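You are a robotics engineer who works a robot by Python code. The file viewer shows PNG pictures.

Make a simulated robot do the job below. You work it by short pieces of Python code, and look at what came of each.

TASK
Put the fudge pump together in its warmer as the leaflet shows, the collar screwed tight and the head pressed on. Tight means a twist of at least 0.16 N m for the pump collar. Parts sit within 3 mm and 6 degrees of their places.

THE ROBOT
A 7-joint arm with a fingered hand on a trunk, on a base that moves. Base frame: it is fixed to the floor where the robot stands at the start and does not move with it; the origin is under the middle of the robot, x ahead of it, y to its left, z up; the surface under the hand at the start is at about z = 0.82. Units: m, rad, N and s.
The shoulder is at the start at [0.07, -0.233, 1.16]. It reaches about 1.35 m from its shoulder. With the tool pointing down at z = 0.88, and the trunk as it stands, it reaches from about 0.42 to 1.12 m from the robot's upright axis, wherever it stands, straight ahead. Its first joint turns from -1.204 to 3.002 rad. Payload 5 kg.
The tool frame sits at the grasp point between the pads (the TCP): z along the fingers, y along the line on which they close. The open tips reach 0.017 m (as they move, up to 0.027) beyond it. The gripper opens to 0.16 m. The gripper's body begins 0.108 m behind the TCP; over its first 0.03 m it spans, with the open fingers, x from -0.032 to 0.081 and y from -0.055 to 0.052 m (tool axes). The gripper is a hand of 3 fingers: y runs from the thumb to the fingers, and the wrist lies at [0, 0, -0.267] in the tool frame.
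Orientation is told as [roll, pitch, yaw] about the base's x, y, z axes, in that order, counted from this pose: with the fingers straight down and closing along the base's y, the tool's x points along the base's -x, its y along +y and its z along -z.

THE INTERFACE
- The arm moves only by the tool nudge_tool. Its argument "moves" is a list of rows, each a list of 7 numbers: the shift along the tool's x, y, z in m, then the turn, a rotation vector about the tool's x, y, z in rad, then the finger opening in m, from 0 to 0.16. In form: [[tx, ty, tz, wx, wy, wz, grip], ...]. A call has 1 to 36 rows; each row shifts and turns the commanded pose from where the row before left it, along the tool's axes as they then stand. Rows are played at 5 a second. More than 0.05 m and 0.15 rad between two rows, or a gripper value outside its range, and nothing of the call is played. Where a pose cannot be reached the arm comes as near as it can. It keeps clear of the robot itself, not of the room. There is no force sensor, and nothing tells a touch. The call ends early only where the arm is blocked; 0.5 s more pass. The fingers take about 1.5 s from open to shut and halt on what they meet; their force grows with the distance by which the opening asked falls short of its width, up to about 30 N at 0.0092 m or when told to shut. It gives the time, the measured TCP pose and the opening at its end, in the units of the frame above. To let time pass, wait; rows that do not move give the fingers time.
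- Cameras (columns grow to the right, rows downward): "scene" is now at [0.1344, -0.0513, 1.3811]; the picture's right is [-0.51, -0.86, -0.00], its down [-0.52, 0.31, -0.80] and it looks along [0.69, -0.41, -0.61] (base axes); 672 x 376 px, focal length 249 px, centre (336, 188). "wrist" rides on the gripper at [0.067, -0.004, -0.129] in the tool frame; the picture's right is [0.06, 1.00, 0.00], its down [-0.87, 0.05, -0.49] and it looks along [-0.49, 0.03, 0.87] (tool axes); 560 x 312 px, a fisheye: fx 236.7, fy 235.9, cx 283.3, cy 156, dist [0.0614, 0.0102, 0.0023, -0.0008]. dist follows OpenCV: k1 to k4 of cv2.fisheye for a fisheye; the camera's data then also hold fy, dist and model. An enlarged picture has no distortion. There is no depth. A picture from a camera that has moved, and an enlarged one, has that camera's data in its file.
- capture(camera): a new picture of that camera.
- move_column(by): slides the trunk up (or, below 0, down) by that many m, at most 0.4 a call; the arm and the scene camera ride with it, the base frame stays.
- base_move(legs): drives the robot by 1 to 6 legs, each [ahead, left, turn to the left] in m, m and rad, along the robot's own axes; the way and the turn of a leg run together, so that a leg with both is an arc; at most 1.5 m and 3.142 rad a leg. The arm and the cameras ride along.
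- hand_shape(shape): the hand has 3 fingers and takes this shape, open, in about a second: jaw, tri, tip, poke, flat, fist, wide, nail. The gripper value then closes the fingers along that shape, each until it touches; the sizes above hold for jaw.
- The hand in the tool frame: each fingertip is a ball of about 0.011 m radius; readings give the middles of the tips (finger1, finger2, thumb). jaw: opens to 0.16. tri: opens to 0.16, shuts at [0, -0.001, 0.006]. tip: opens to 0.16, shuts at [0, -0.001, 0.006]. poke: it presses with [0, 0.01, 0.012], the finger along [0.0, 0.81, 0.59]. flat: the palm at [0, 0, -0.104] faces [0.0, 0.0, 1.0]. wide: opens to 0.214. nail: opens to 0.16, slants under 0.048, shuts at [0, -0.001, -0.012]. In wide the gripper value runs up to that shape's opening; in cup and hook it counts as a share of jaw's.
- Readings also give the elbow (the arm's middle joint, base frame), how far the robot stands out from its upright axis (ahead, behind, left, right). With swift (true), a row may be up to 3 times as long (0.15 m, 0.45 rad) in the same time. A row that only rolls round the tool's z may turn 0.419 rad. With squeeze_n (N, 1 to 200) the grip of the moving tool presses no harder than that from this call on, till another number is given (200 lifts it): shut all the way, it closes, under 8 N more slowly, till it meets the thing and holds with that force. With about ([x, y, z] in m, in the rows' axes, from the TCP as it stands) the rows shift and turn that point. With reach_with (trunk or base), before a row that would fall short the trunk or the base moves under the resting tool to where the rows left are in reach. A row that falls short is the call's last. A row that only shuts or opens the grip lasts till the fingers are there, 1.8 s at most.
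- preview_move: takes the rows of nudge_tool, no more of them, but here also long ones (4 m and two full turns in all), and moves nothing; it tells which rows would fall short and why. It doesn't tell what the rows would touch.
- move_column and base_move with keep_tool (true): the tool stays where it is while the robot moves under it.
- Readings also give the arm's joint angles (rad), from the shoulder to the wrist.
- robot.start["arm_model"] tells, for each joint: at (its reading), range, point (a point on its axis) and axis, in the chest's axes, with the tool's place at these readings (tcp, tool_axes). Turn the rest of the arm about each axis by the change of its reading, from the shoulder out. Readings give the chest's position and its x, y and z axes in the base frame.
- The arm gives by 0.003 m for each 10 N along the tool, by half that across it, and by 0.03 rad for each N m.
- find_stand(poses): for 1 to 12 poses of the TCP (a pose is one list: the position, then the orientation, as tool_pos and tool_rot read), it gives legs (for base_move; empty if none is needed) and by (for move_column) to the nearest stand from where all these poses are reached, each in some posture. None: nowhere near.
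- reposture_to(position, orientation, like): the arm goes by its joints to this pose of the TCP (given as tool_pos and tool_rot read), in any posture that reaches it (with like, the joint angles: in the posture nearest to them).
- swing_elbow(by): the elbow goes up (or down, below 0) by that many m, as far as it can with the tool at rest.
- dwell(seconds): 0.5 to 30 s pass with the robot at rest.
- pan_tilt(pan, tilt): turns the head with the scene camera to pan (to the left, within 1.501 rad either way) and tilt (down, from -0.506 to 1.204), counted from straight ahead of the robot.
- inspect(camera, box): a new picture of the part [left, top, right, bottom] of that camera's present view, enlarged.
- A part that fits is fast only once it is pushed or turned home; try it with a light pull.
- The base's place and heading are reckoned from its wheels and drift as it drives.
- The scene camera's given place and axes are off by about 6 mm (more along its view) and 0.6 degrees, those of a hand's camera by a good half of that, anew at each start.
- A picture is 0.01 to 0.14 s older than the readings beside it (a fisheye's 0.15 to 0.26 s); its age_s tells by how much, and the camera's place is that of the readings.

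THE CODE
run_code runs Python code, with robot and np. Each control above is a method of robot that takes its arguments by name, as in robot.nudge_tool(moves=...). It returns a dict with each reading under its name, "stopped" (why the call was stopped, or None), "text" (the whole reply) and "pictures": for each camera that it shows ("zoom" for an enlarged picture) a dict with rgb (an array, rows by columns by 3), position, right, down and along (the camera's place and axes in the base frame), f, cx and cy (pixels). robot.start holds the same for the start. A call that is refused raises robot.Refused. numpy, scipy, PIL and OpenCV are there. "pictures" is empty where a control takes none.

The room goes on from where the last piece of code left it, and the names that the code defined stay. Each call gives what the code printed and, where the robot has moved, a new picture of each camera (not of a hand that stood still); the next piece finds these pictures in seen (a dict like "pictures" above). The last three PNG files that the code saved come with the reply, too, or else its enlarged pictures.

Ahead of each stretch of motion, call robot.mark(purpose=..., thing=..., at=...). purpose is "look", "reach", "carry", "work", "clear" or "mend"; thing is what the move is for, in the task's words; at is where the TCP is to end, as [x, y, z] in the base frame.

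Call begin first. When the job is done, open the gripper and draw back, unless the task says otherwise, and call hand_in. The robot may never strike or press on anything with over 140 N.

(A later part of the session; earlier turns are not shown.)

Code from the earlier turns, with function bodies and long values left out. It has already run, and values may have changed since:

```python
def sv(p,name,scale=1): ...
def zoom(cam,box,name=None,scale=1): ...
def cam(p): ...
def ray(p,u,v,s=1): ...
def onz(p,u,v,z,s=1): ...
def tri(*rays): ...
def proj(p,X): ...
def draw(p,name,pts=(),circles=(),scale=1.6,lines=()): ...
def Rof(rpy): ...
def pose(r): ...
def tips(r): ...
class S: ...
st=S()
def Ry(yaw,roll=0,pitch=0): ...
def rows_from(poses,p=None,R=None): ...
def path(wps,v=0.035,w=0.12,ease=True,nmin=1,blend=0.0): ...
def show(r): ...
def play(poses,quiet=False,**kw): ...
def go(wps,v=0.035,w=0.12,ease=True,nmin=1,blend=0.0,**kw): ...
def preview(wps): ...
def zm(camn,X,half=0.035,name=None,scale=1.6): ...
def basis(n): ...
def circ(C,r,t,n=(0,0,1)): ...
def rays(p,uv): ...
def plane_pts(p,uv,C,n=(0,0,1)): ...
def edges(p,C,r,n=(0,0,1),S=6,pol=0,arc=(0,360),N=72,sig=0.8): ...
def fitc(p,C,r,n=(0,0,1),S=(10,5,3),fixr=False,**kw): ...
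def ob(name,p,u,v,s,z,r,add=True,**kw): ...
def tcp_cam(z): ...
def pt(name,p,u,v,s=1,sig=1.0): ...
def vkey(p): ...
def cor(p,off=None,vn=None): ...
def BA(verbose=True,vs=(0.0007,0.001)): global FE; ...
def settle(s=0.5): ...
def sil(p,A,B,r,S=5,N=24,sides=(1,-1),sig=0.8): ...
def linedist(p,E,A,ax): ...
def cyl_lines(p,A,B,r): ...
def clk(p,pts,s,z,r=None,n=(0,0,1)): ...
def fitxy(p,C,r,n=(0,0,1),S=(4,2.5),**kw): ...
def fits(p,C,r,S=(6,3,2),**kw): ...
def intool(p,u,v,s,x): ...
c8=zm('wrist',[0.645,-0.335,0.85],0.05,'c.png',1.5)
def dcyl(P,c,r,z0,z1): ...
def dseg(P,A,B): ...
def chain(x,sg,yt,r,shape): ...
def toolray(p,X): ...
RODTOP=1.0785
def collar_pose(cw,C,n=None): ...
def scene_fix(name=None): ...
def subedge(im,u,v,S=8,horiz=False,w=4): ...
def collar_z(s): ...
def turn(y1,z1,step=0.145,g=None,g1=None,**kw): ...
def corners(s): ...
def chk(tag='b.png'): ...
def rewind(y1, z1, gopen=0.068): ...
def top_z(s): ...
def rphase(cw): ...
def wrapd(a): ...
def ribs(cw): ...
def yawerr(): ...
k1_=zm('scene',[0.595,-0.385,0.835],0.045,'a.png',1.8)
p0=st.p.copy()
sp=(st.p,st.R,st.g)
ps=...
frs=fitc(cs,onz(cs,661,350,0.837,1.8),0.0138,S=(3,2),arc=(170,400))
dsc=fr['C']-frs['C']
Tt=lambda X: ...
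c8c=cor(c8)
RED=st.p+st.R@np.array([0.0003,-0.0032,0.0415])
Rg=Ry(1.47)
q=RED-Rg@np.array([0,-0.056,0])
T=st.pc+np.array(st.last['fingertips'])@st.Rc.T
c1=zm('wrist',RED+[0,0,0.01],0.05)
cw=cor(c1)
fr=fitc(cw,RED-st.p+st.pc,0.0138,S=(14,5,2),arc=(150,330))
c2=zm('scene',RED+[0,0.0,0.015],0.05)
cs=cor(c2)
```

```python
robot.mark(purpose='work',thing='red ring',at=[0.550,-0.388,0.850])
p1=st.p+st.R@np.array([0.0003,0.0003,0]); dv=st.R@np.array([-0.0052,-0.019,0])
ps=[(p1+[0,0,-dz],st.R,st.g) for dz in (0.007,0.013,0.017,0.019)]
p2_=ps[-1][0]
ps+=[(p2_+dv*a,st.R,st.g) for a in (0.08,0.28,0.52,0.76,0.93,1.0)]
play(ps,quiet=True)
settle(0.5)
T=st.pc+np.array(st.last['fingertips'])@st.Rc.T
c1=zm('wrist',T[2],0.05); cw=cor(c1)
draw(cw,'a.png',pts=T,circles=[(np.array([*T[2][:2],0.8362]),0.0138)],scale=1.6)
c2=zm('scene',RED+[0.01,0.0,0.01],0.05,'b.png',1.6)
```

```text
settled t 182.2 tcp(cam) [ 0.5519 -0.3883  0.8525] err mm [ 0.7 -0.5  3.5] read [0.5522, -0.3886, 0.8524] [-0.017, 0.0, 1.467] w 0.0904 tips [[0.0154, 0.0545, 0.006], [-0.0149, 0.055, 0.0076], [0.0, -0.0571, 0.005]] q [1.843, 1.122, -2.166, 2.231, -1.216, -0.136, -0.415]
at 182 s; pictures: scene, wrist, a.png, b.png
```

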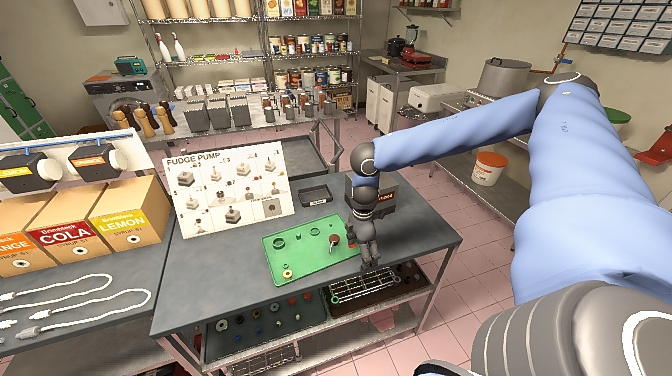

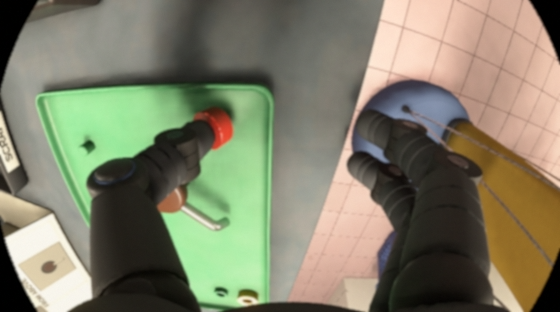

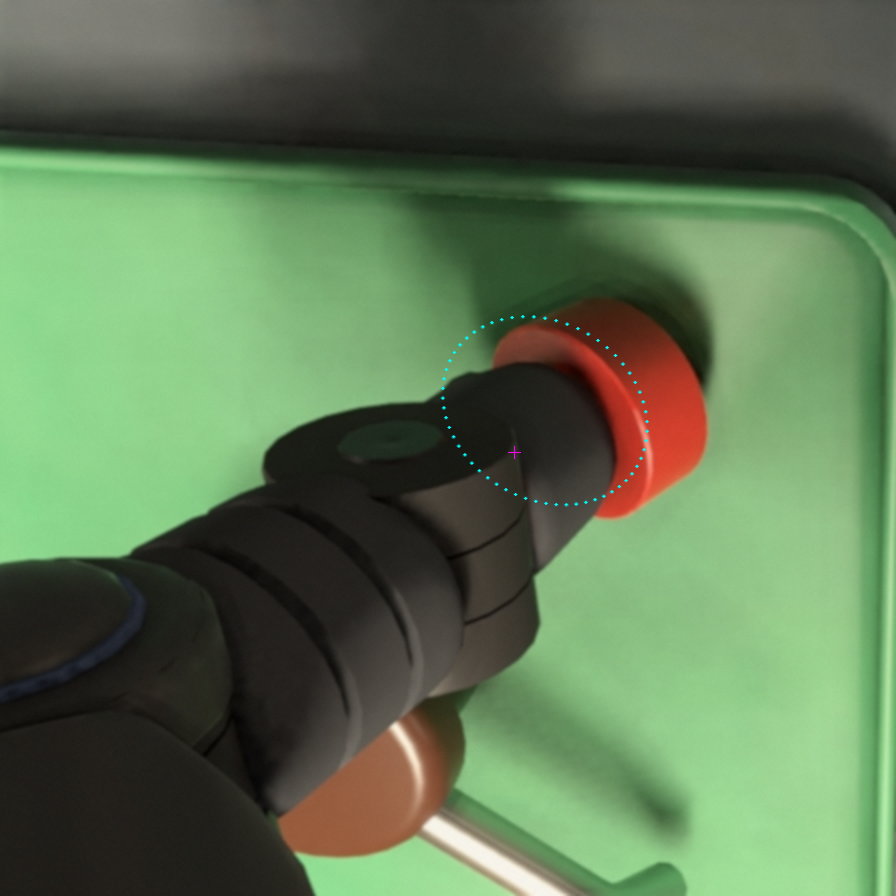

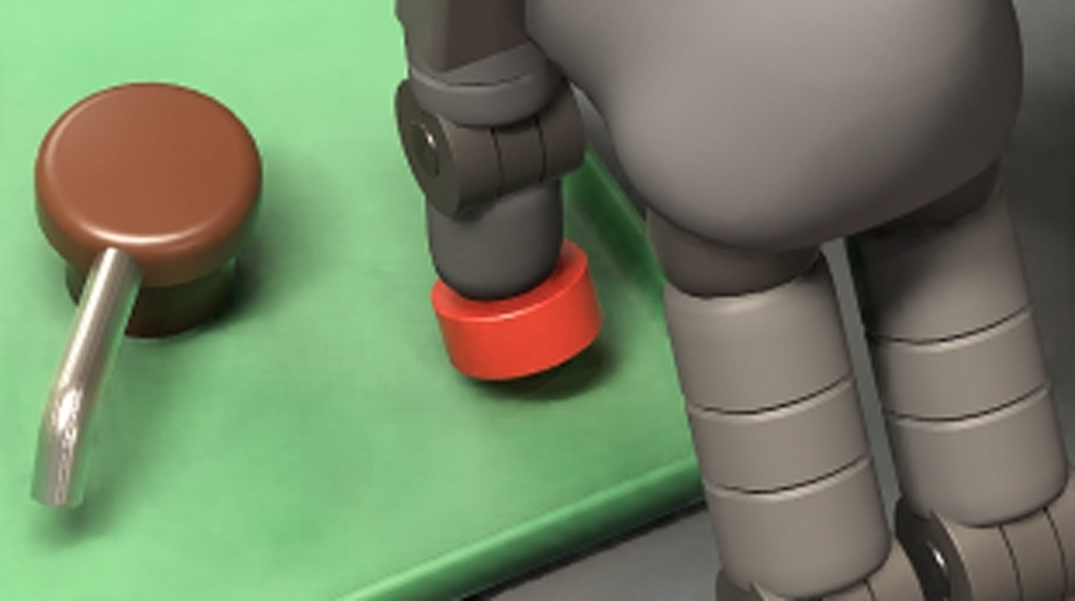

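```python
p1=st.p.copy(); bk=st.R@np.array([0.0003,0.001,0])
play([(p1+[0,0,0.003]+bk,st.R,st.g),(p1+[0,0,0.006]+2*bk,st.R,st.g),(p1+[0,0,0.010]+2*bk,st.R,st.g),(p1+[0,0,0.016]+2*bk,st.R,st.g)],quiet=True)
settle(0.6)
T=st.pc+np.array(st.last['fingertips'])@st.Rc.T
c1=zm('wrist',st.pc+st.Rc@[0,-0.035,0.028],0.05); cw=cor(c1)
sv(c1,'a.png',1.8)
c2=zm('scene',RED+[0.01,0.0,0.01],0.05,'b.png',1.6)
```

```text
settled t 184.0 tcp(cam) [ 0.5486 -0.3892  0.8658] err mm [-0.6 -1.   0.8] read [0.5471, -0.3902, 0.8649] [-0.002, -0.001, 1.464] w 0.0905 tips [[0.0154, 0.0545, 0.006], [-0.0149, 0.055, 0.0076], [0.0, -0.0571, 0.005]] q [1.862, 1.129, -2.152, 2.241, -1.246, -0.103, -0.405]
at 184 s; pictures: scene, wrist, a.png, b.png
```

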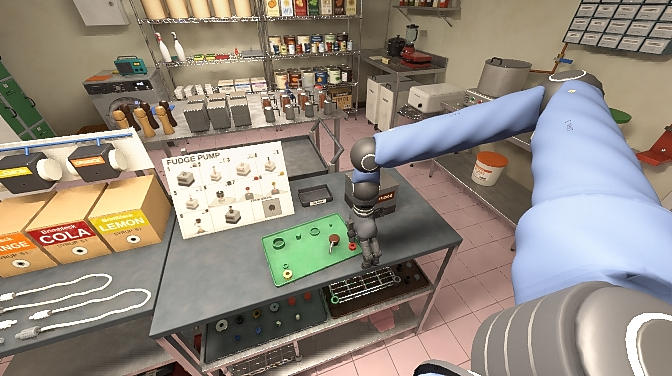

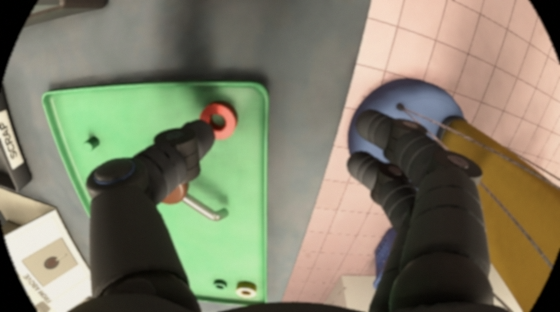

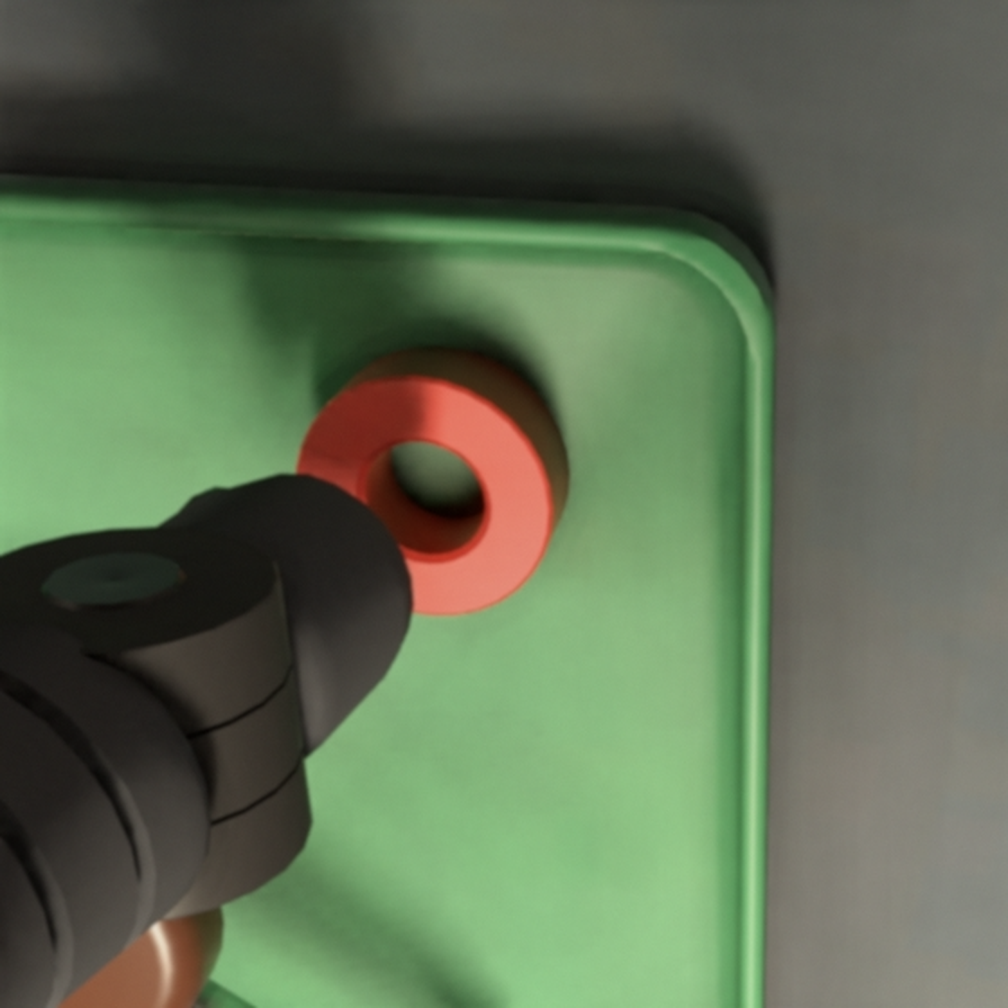

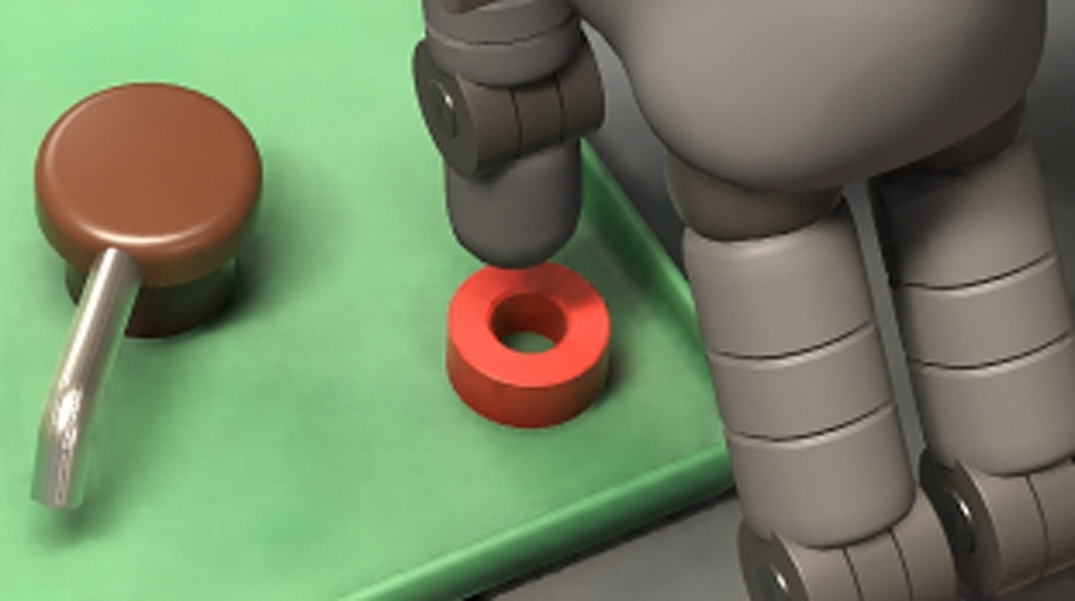

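```python
zr=st.pc[2]-st.p[2]+0.8365-0.0003
fr=fitc(cw,onz(cw,425,495,zr,1.8),0.0138,S=(5,3,2),arc=(150,330)); rt_=st.Rc.T@(fr['C']-st.pc); print(fr['C'],fr['r'],fr['rms'],rt_)
Tt=lambda X:np.round(st.Rc.T@(np.array(X)-fr['C'])*1000,1)
print('front',[Tt(onz(cw,u,v,zr-0.0005,1.8)) for u,v in ((760,400),(755,900))],'right',[Tt(onz(cw,u,v,zr-0.0005,1.8)) for u,v in ((600,238),(100,208))])
```

```text
[ 0.5973 -0.3949  0.837 ] 0.013809560141333771 0.4567487879608738 [ 0.0005 -0.049   0.0289]
front [array([13.5, 36.1,  0.4]), array([-51.4,  37.5,   0.5])] right [array([29.1, 19.6,  0.4]), array([ 28.7, -30. ,   0.5])]
at 184 s; pictures: none, as the robot has not moved
```

```python
RED=st.p+st.R@rt_; print(RED)
robot.mark(purpose='reach',thing='red ring',at=[float(RED[0])+0.006,float(RED[1]),0.843])
q=RED-st.R@np.array([0,0.005,0]); p1=st.p.copy(); q[2]=0.859
play([(p1+(q-p1)*a,st.R,g) for a,g in ((0.1,0.075),(0.3,0.058),(0.55,0.044),(0.8,0.035),(0.95,0.031),(1,0.028))],quiet=True)
settle(0.7)
T=st.pc+np.array(st.last['fingertips'])@st.Rc.T
c1=zm('wrist',RED+[0,0,0.005],0.05); cw=cor(c1)
fr=fitc(cw,RED-st.p+st.pc,0.0138,S=(12,4,2),arc=(100,400)); rt_=st.Rc.T@(fr['C']-st.pc); print(fr['C'],fr['r'],fr['rms'],rt_)
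draw(cw,'a.png',pts=T,circles=[(fr['C'],fr['r'])],scale=1.6)
c2=zm('scene',RED+[0.0,0.0,0.01],0.05,'b.png',1.6)
```

```text
[ 0.5979 -0.3936  0.8361]
settled t 186.3 tcp(cam) [ 0.6024 -0.3956  0.8603] err mm [-0.4 -1.5  1.3] read [0.6023, -0.3952, 0.859] [-0.002, -0.001, 1.464] w 0.0264 tips [[0.0146, 0.0244, 0.0067], [-0.0149, 0.0242, 0.0064], [0.0001, -0.0262, 0.0054]] q [1.84, 1.073, -2.142, 2.115, -1.22, -0.068, -0.469]
[ 0.5974 -0.3956  0.8374] 0.013572430362742128 0.3738543974763603 [0.0006 0.0051 0.0229]
at 186 s; pictures: scene, wrist, a.png, b.png
```

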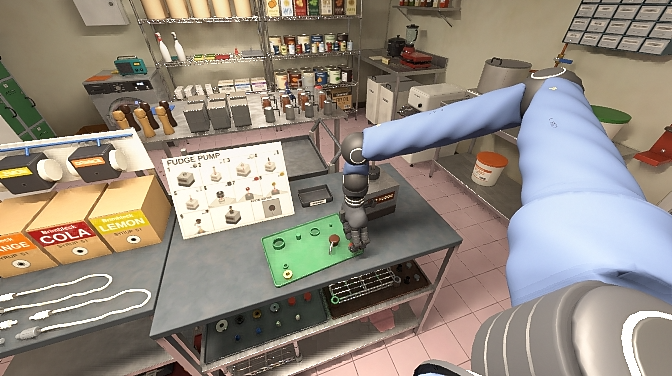

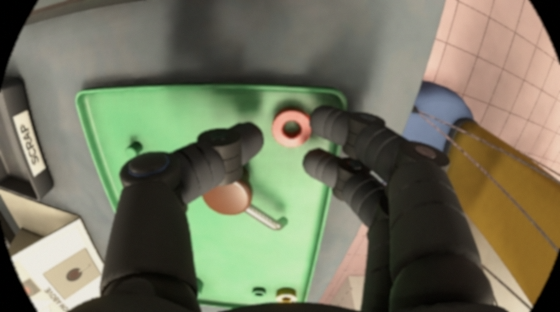

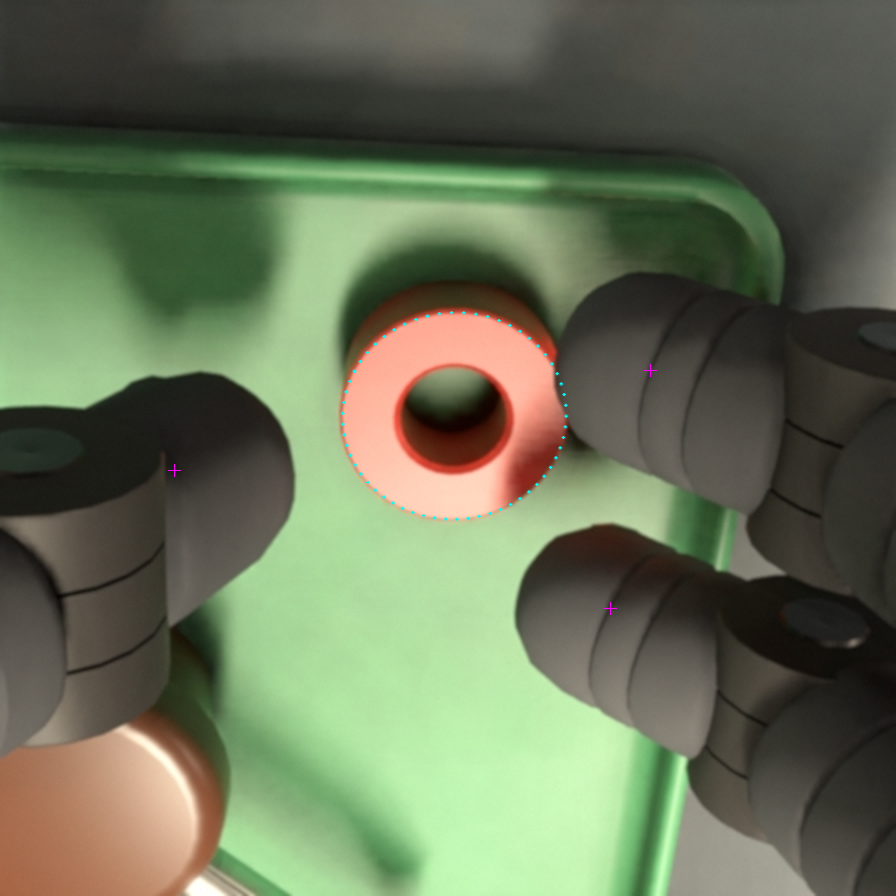

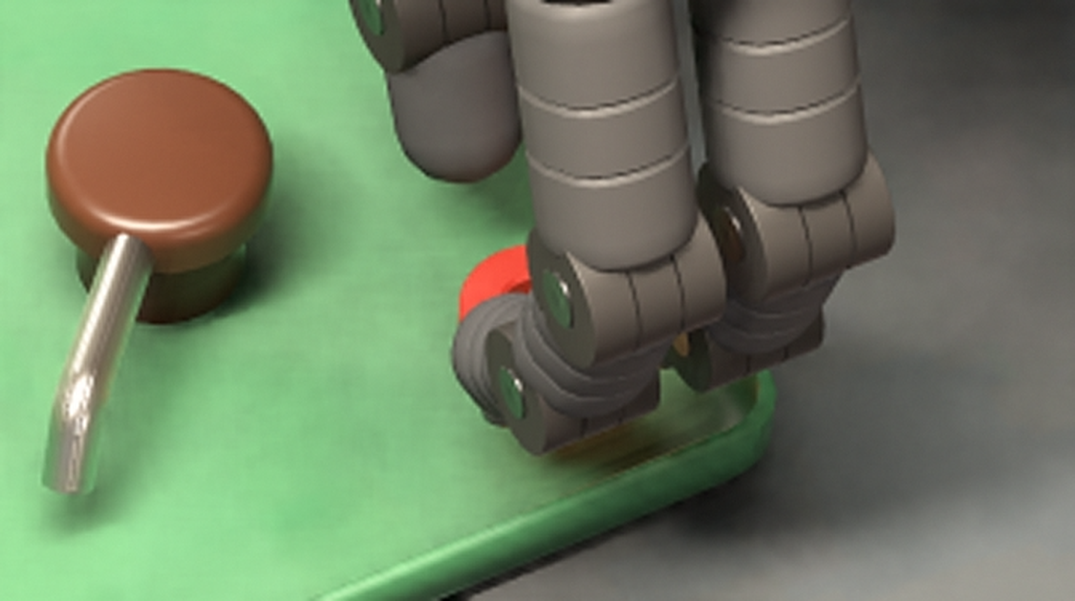

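```python
p1=st.p+st.R@np.array([0.0003,0,0]); ey=st.R@np.array([0,-1.,0])
play([(np.array([*(p1+ey*dy)[:2],z]),st.R,st.g) for z,dy in ((0.854,0),(0.849,0),(0.846,0.0006),(0.844,0.002),(0.8425,0.0035),(0.8418,0.004))],quiet=True)
settle(0.5)
T=st.pc+np.array(st.last['fingertips'])@st.Rc.T
c1=zm('wrist',st.pc+st.Rc@[0,0,0.006],0.045); cw=cor(c1)
draw(cw,'a.png',pts=T,circles=[(st.pc+st.Rc@[0,0.006,0.0065],0.0138)],scale=1.6)
c2=zm('scene',RED+[0.0,0.0,0.005],0.045,'b.png',1.6)
```

```text
settled t 188.2 tcp(cam) [ 0.6072 -0.3962  0.8422] err mm [ 0.4 -1.5  0.4] read [0.6055, -0.3954, 0.8419] [0.0, -0.001, 1.464] w 0.0311 tips [[0.015, 0.0252, 0.0055], [-0.0154, 0.0255, 0.0063], [-0.0002, -0.0257, 0.0043]] q [1.81, 1.066, -2.143, 2.094, -1.199, -0.082, -0.485]
at 188 s; pictures: scene, wrist, a.png, b.png
```

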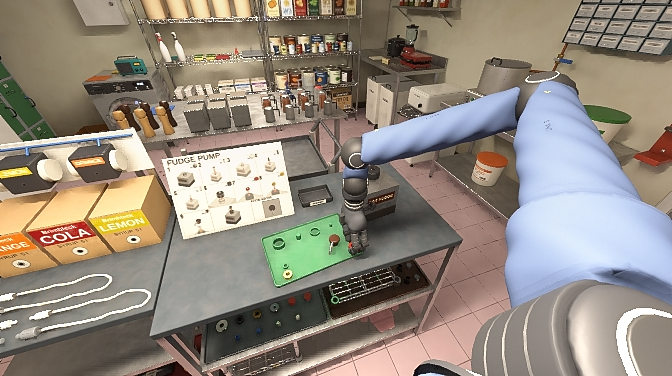

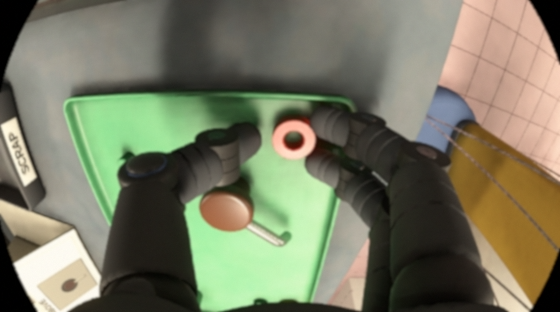

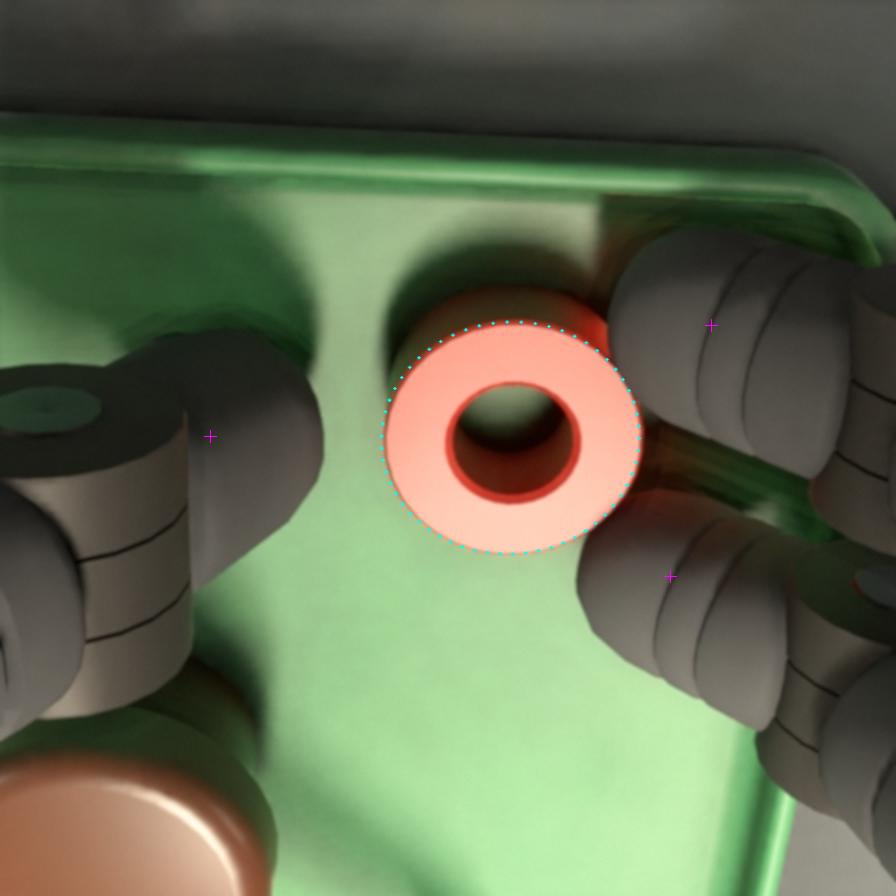

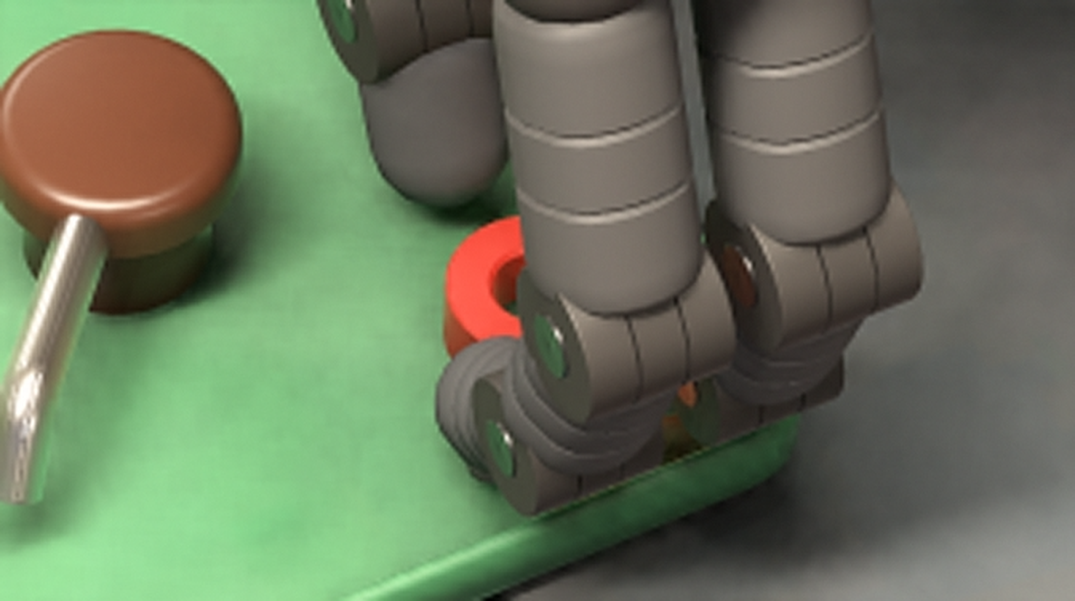

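```python
q=st.p+[0,0,-0.001]
play([(q,st.R,st.g),(q,st.R,0.0)],quiet=True,squeeze_n=4)
settle(0.6)
def ring_in_hand(name='a.png',z=0.0065):
    c1=zm('wrist',st.pc+st.Rc@[0,0.003,0.006],0.035); cw=cor(c1); n=-st.Rc[:,2]
    C=st.pc+st.Rc@[0,0.0035,z]
    f=fitc(cw,C,0.0073,n,S=(14,5,2),pol=1); C=f['C']
    fo=fitc(cw,C,0.0138,n,S=(5,3,2),pol=-1)
    print('ring in tool',st.Rc.T@(fo['C']-st.pc),'r',fo['r'],fo['rms'],fo['n'],'hole',st.Rc.T@(C-st.pc),f['r'])
    draw(cw,name,circles=[(fo['C'],fo['r'],n),(C,f['r'],n)],scale=1.6); return fo,cw
fo,cw=ring_in_hand()
```

```text
settled t 189.8 tcp(cam) [ 0.6075 -0.3964  0.8427] err mm [ 0.7 -1.6  1.9] read [0.607, -0.3958, 0.8414] [-0.005, 0.0, 1.466] w 0.0205 tips [[0.0154, 0.0194, 0.0056], [-0.0152, 0.0196, 0.0064], [0.0001, -0.0211, 0.0047]] q [1.81, 1.066, -2.143, 2.094, -1.196, -0.087, -0.487]
ring in tool [-0.0001  0.0027  0.0065] r 0.013608831927012415 0.3612679245258665 52 hole [-0.0001  0.0026  0.0065] 0.007339046698138583
at 190 s; pictures: scene, wrist, a.png
```

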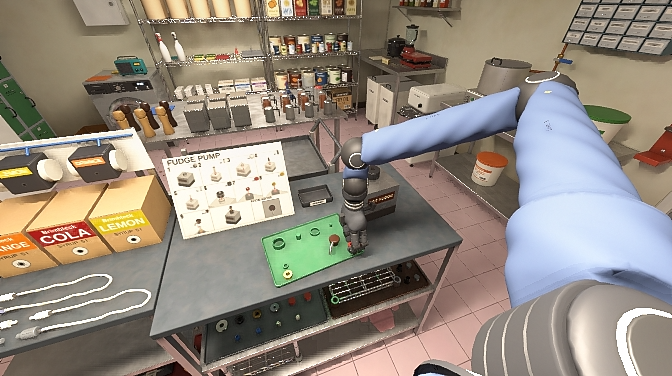

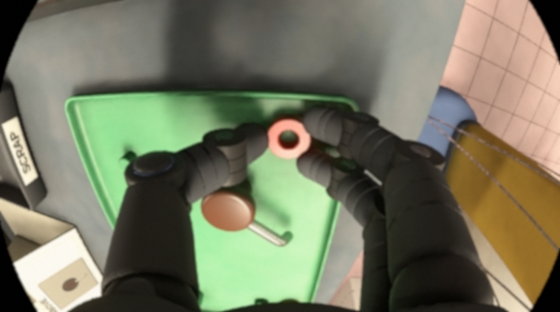

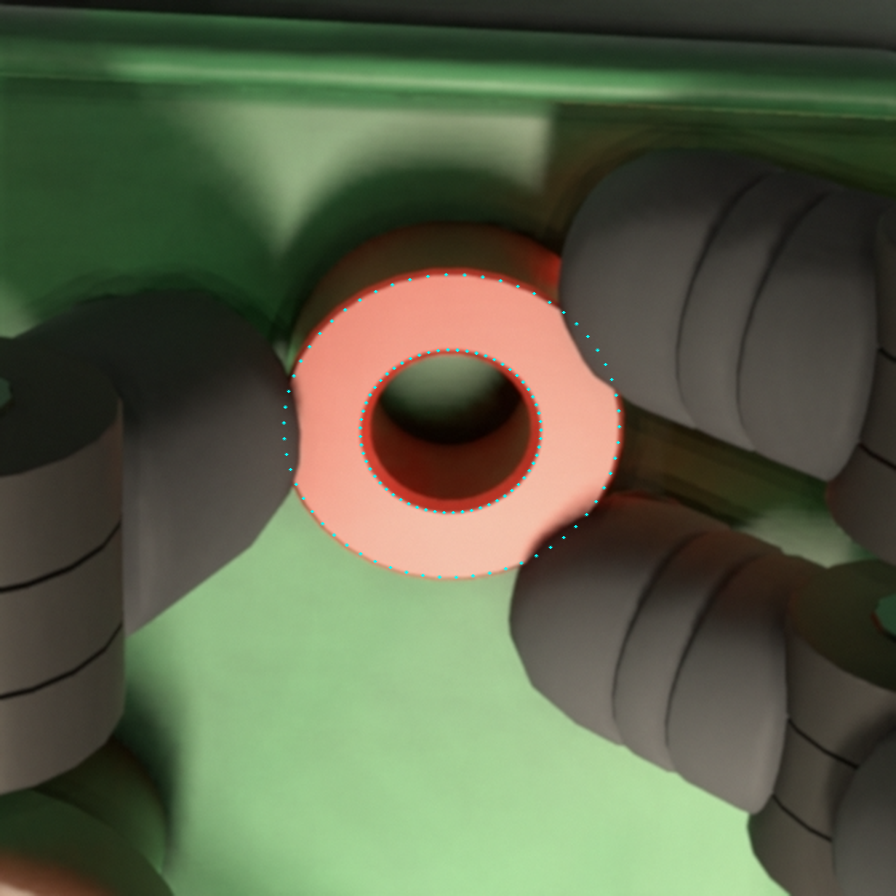

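```python
robot.mark(purpose='carry',thing='red ring',at=[0.752,-0.581,1.035])
r=play([(st.p+[0,0,dz],st.R,0.0) for dz in (0.004,0.011,0.019,0.028,0.036)],quiet=True)
settle(0.5)
fo,cw=ring_in_hand()
c2=zm('scene',st.p,0.045,'b.png',1.4)
```

```text
settled t 191.6 tcp(cam) [ 0.6072 -0.3955  0.8772] err mm [ 0.3 -0.7  0.4] read [0.6054, -0.3968, 0.876] [-0.004, -0.001, 1.469] w 0.0202 tips [[0.0154, 0.0194, 0.0056], [-0.0152, 0.0196, 0.0064], [0.0005, -0.0219, 0.0035]] q [1.871, 1.075, -2.138, 2.119, -1.241, -0.04, -0.468]
ring in tool [0.0005 0.0026 0.0065] r 0.013633631228980604 0.5405561234743254 52 hole [0.0005 0.0026 0.0065] 0.007368602666028482
at 192 s; pictures: scene, wrist, a.png, b.png
```

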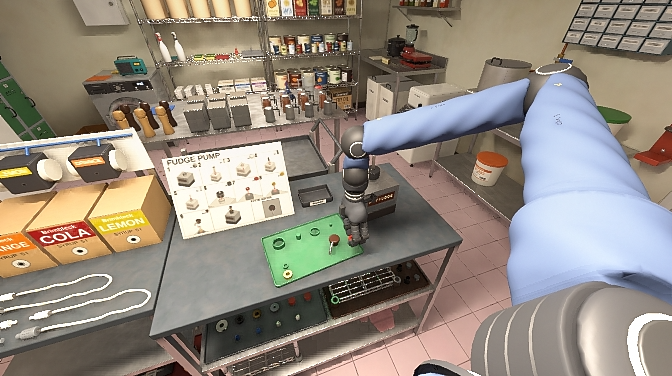

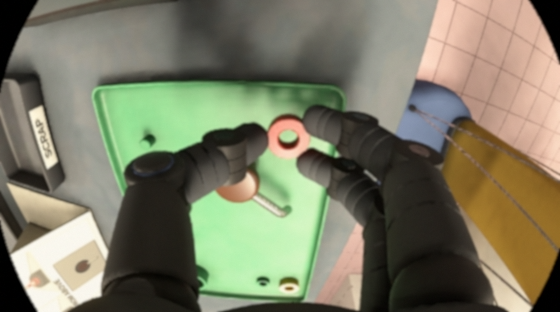

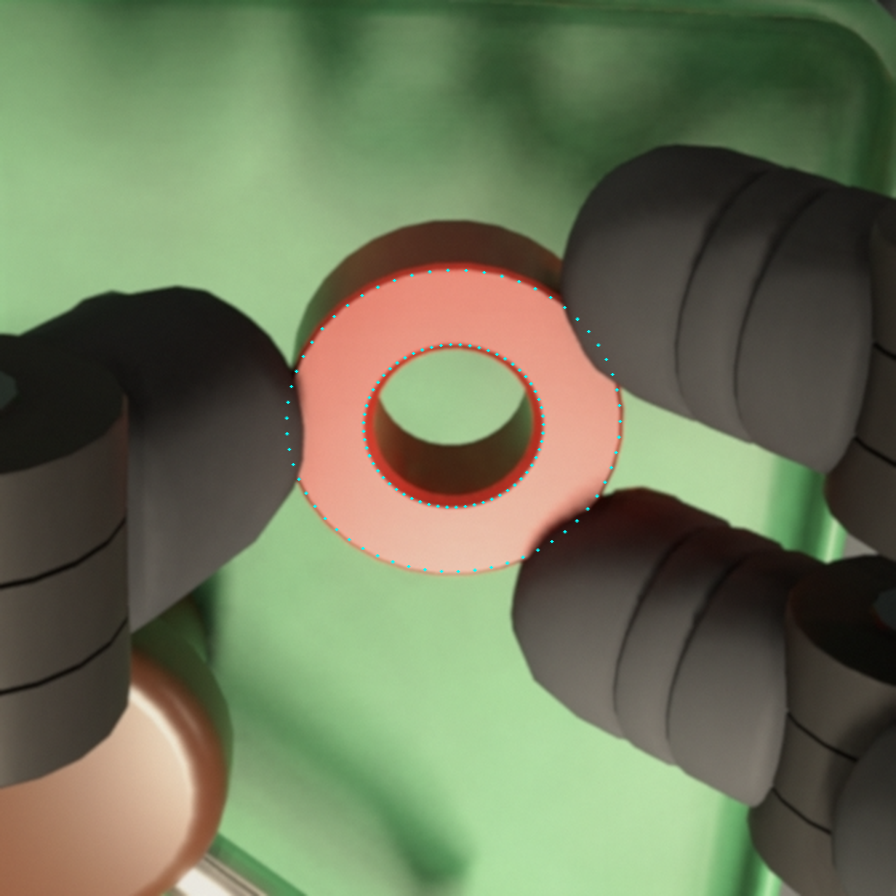

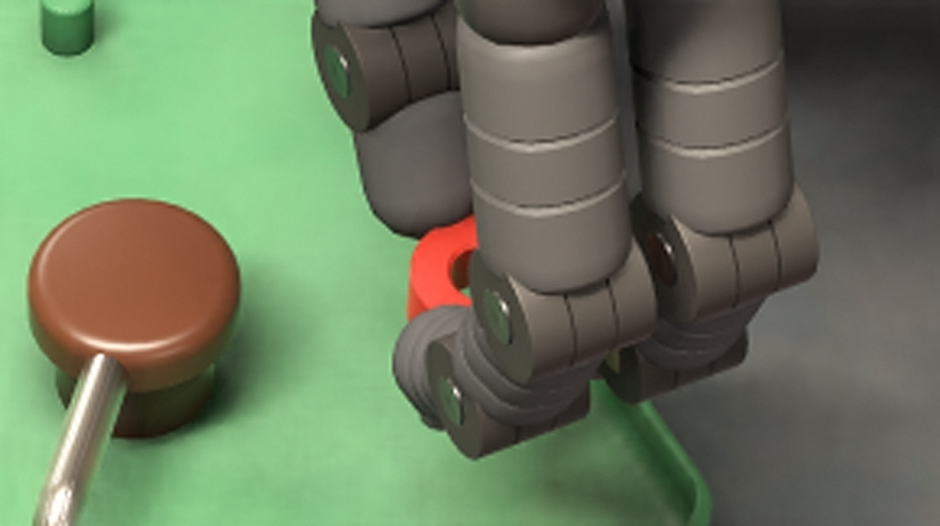

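```python
Rg=Ry(0.88); RO=np.array([0.0004,0.0026,0]); AXR=np.array([0.7497,-0.5808])
q=np.array([*AXR,0])-Rg@RO; q[2]=1.1025; p0=st.p.copy()
go([([0.615,-0.405,0.99],Ry(1.35),None),([0.68,-0.49,1.115],Ry(1.05),None),([q[0]-0.008,q[1]+0.01,1.116],Rg,None),(q,Rg,None)],v=0.034,blend=1.0,quiet=True)
settle(0.6)
fo,cw=ring_in_hand('c.png')
c1=zm('wrist',st.pc+st.Rc@[0.005,0.003,0.04],0.045); cw=cor(c1)
Cr=fo['C']
draw(cw,'a.png',circles=[([*Cr[:2],1.0167],0.0282),([*Cr[:2],RODTOP],0.0046)],lines=cyl_lines(cw,[*Cr[:2],1.0167],[*Cr[:2],RODTOP],0.0058),scale=1.8)
c2=zm('scene',[*AXR,1.08],0.035,'b.png',1.6)
```

```text
settled t 195.6 tcp(cam) [ 0.7505 -0.5847  1.104 ] err mm [-1.5 -2.6  1.5] read [0.7503, -0.584, 1.1029] [0.001, -0.001, 0.878] w 0.0202 tips [[0.0154, 0.0194, 0.0056], [-0.0152, 0.0196, 0.0064], [0.0005, -0.0219, 0.0035]] q [2.323, 0.99, -2.388, 1.609, -1.401, 0.372, -0.387]
ring in tool [0.0001 0.0026 0.0065] r 0.013932518297917968 0.4887818215969044 21 hole [0.0003 0.0032 0.0065] 0.00686858560777726
at 196 s; pictures: scene, wrist, c.png, a.png, b.png
```

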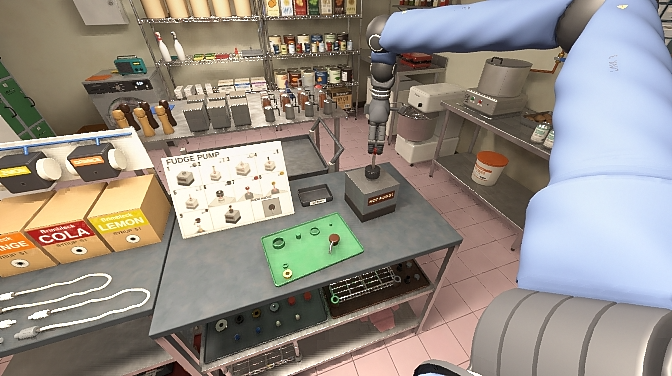

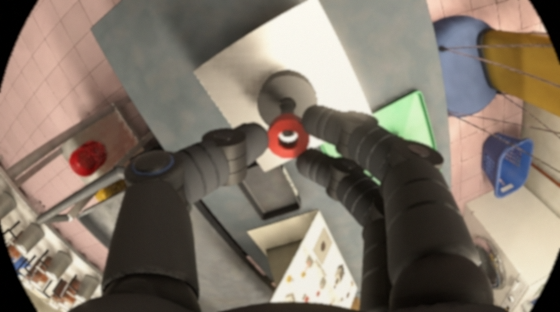

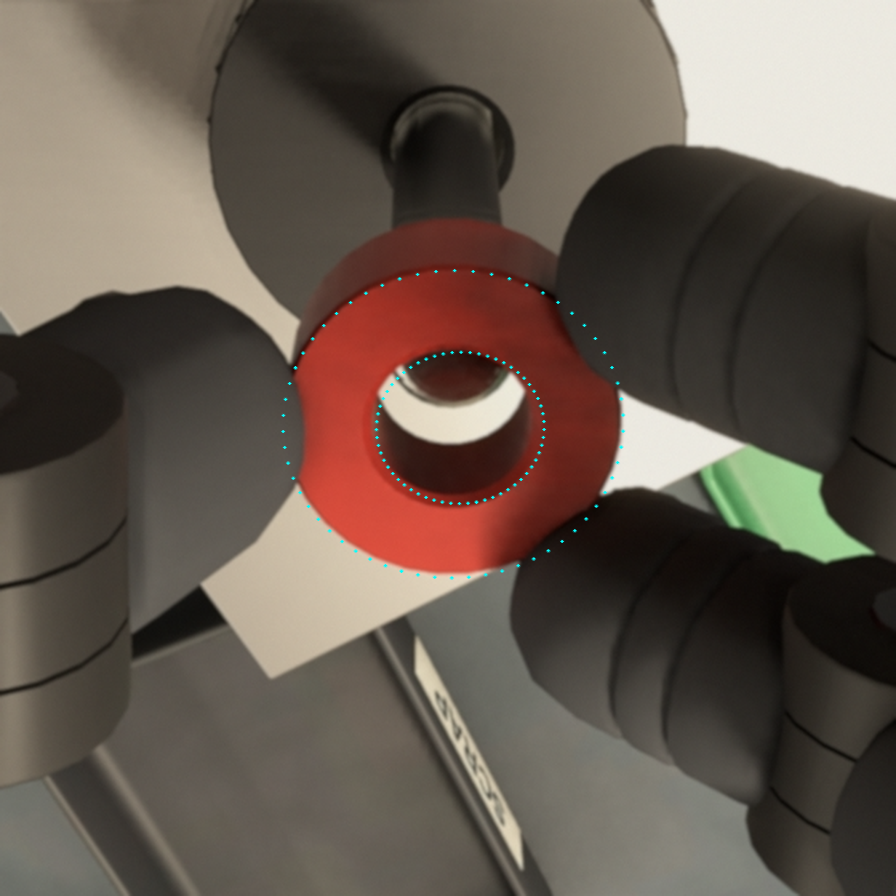

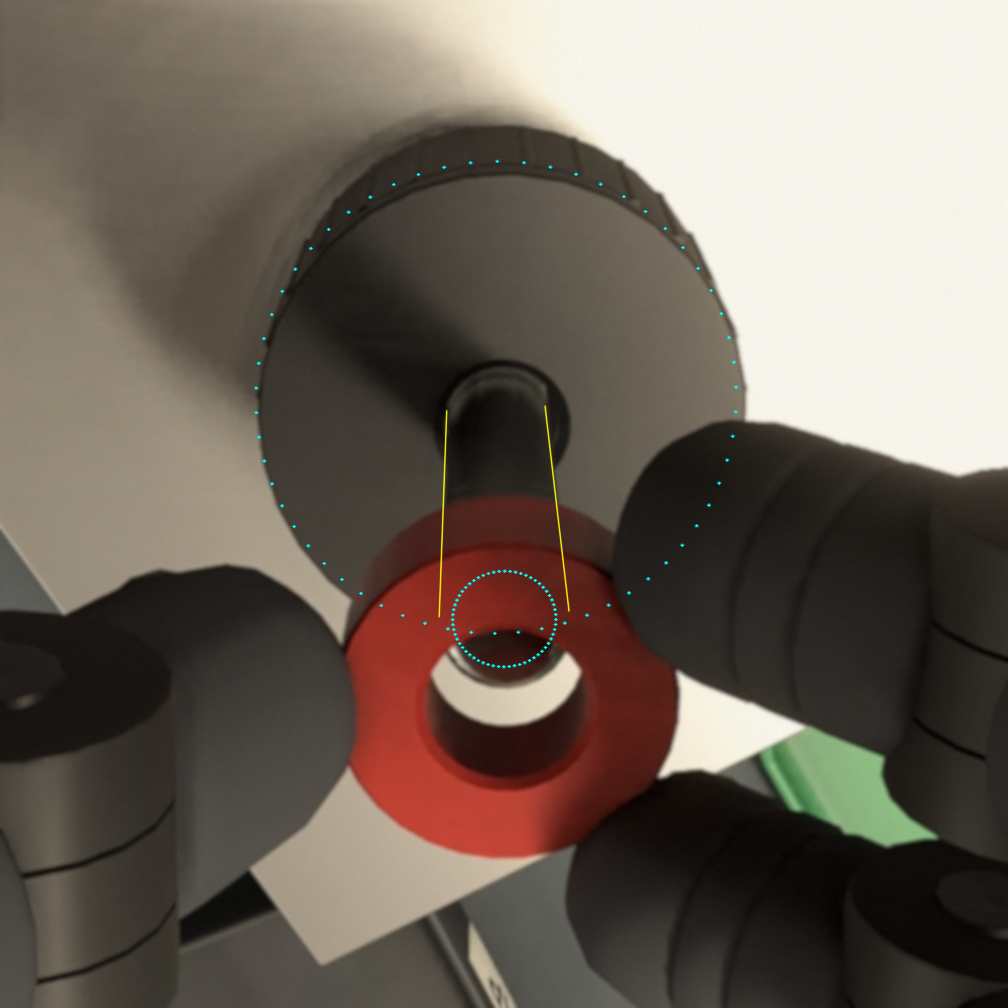

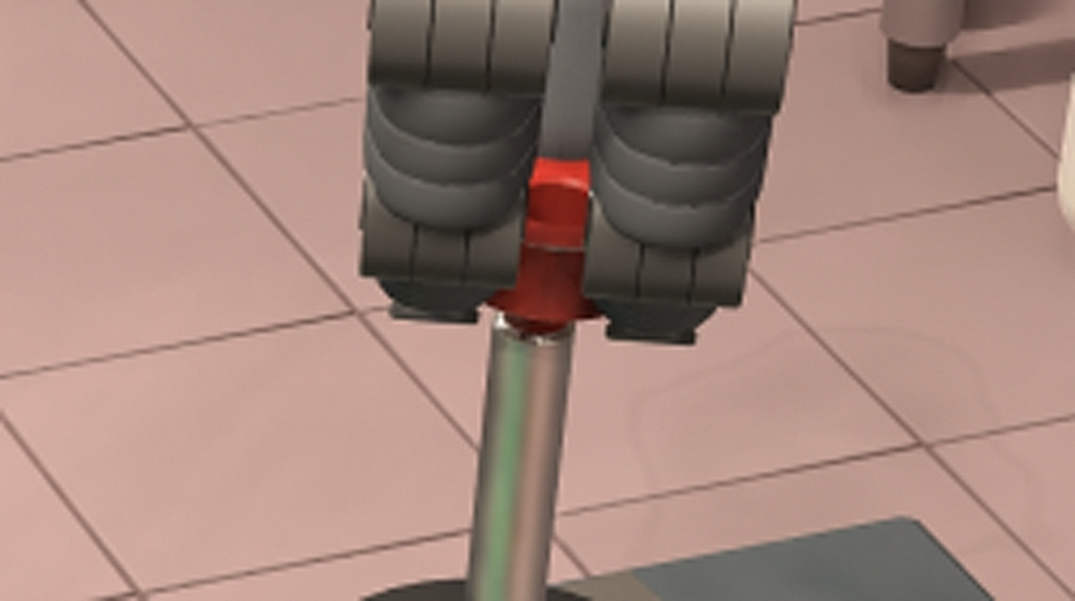

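```python
p1=st.p+st.R@np.array([-0.0013,0.0001,0])
play([(p1+[0,0,-dz],st.R,0) for dz in (0.001,0.004,0.0065,0.009,0.012,0.016,0.020)],quiet=True)
settle(0.5)
c1=zm('wrist',st.pc+st.Rc@[0,0.003,0.006],0.035,'a.png',1.5)
c2=zm('scene',[*AXR,1.06],0.045,'b.png',1.5)
```

```text
settled t 197.9 tcp(cam) [ 0.7517 -0.582   1.0833] err mm [-1.  -0.9  0.8] read [0.7502, -0.584, 1.083] [0.001, -0.001, 0.878] w 0.0202 tips [[0.0154, 0.0194, 0.0056], [-0.0152, 0.0196, 0.0064], [0.0005, -0.0219, 0.0035]] q [2.295, 0.995, -2.382, 1.616, -1.379, 0.354, -0.377]
at 198 s; pictures: scene, wrist, a.png, b.png
```

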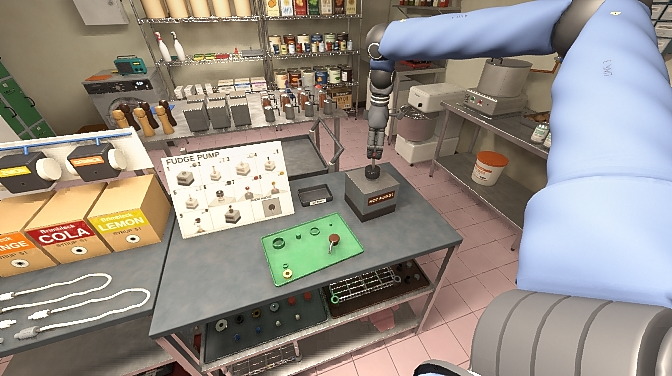

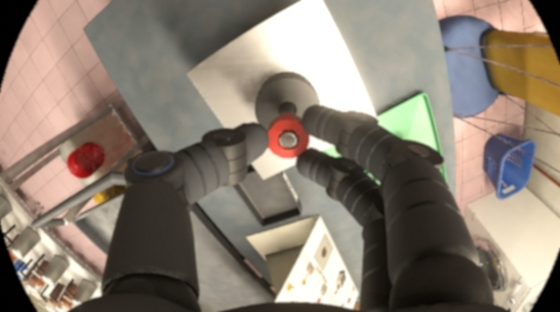

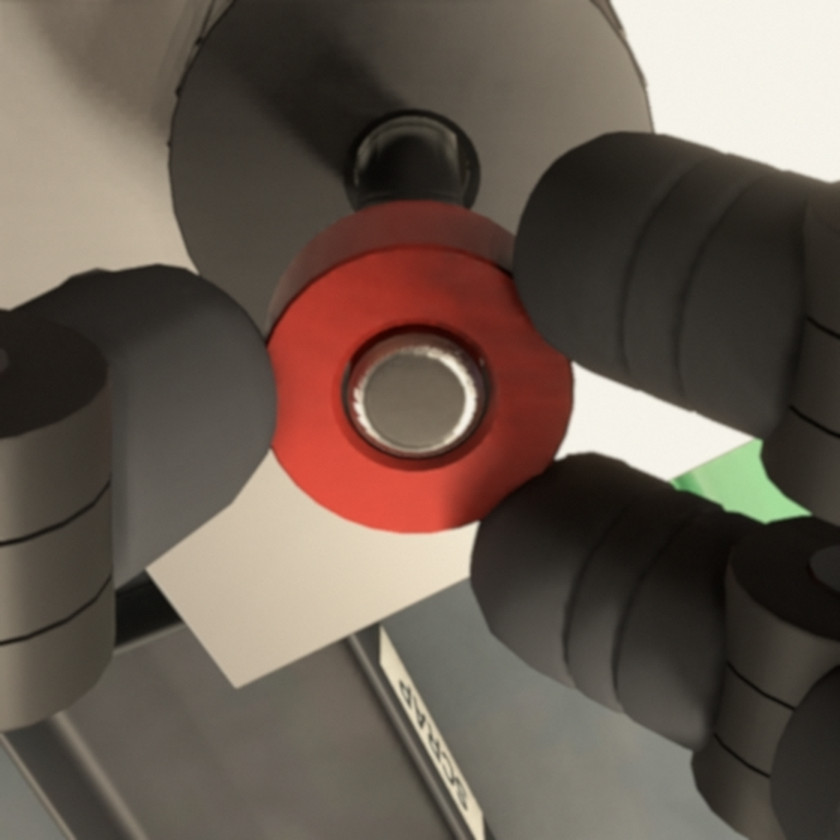

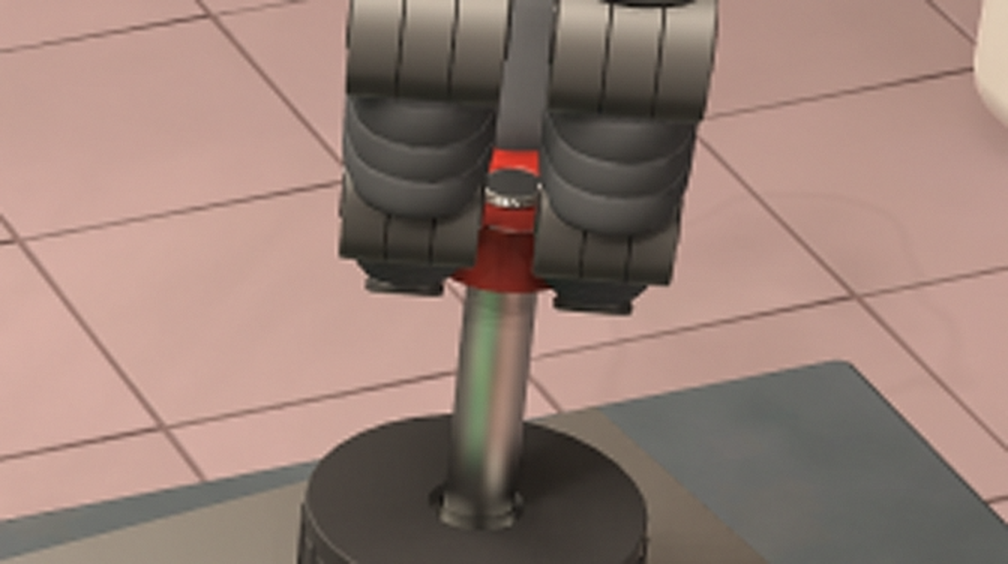

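```python
robot.mark(purpose='carry',thing='red ring',at=[0.7527,-0.5811,1.037])
r=go([(np.array([0.7527,-0.5811,1.038]),None,None)],v=0.015)
settle(0.5)
c=scene_fix('a.png')
z=zm('wrist',st.pc+st.Rc@[0,0.003,0.01],0.04,'b.png')
```

```text
t 199.4 stopped None pos [ 0.7515 -0.5842  1.0388] rot [0.001, -0.001, 0.878] w 0.0202 | err mm [-1.2 -3.1  0.8] mrad [ 1.4  0.1 -2. ]
  q [2.243, 1.005, -2.393, 1.628, -1.318, 0.319, -0.356] tips [[0.0154, 0.0194, 0.0056], [-0.0152, 0.0196, 0.0064], [0.0005, -0.0219, 0.0035]] chest [0.0043, -0.0084, 1.3086]
settled t 199.9 tcp(cam) [ 0.7521 -0.5823  1.0384] err mm [-0.6 -1.2  0.4] read [0.7512, -0.5843, 1.0388] [0.001, -0.001, 0.878] w 0.0202 tips [[0.0154, 0.0194, 0.0056], [-0.0152, 0.0196, 0.0064], [0.0005, -0.0219, 0.0035]] q [2.244, 1.005, -2.393, 1.628, -1.318, 0.319, -0.356]
at 200 s; pictures: scene, wrist, a.png, b.png
```

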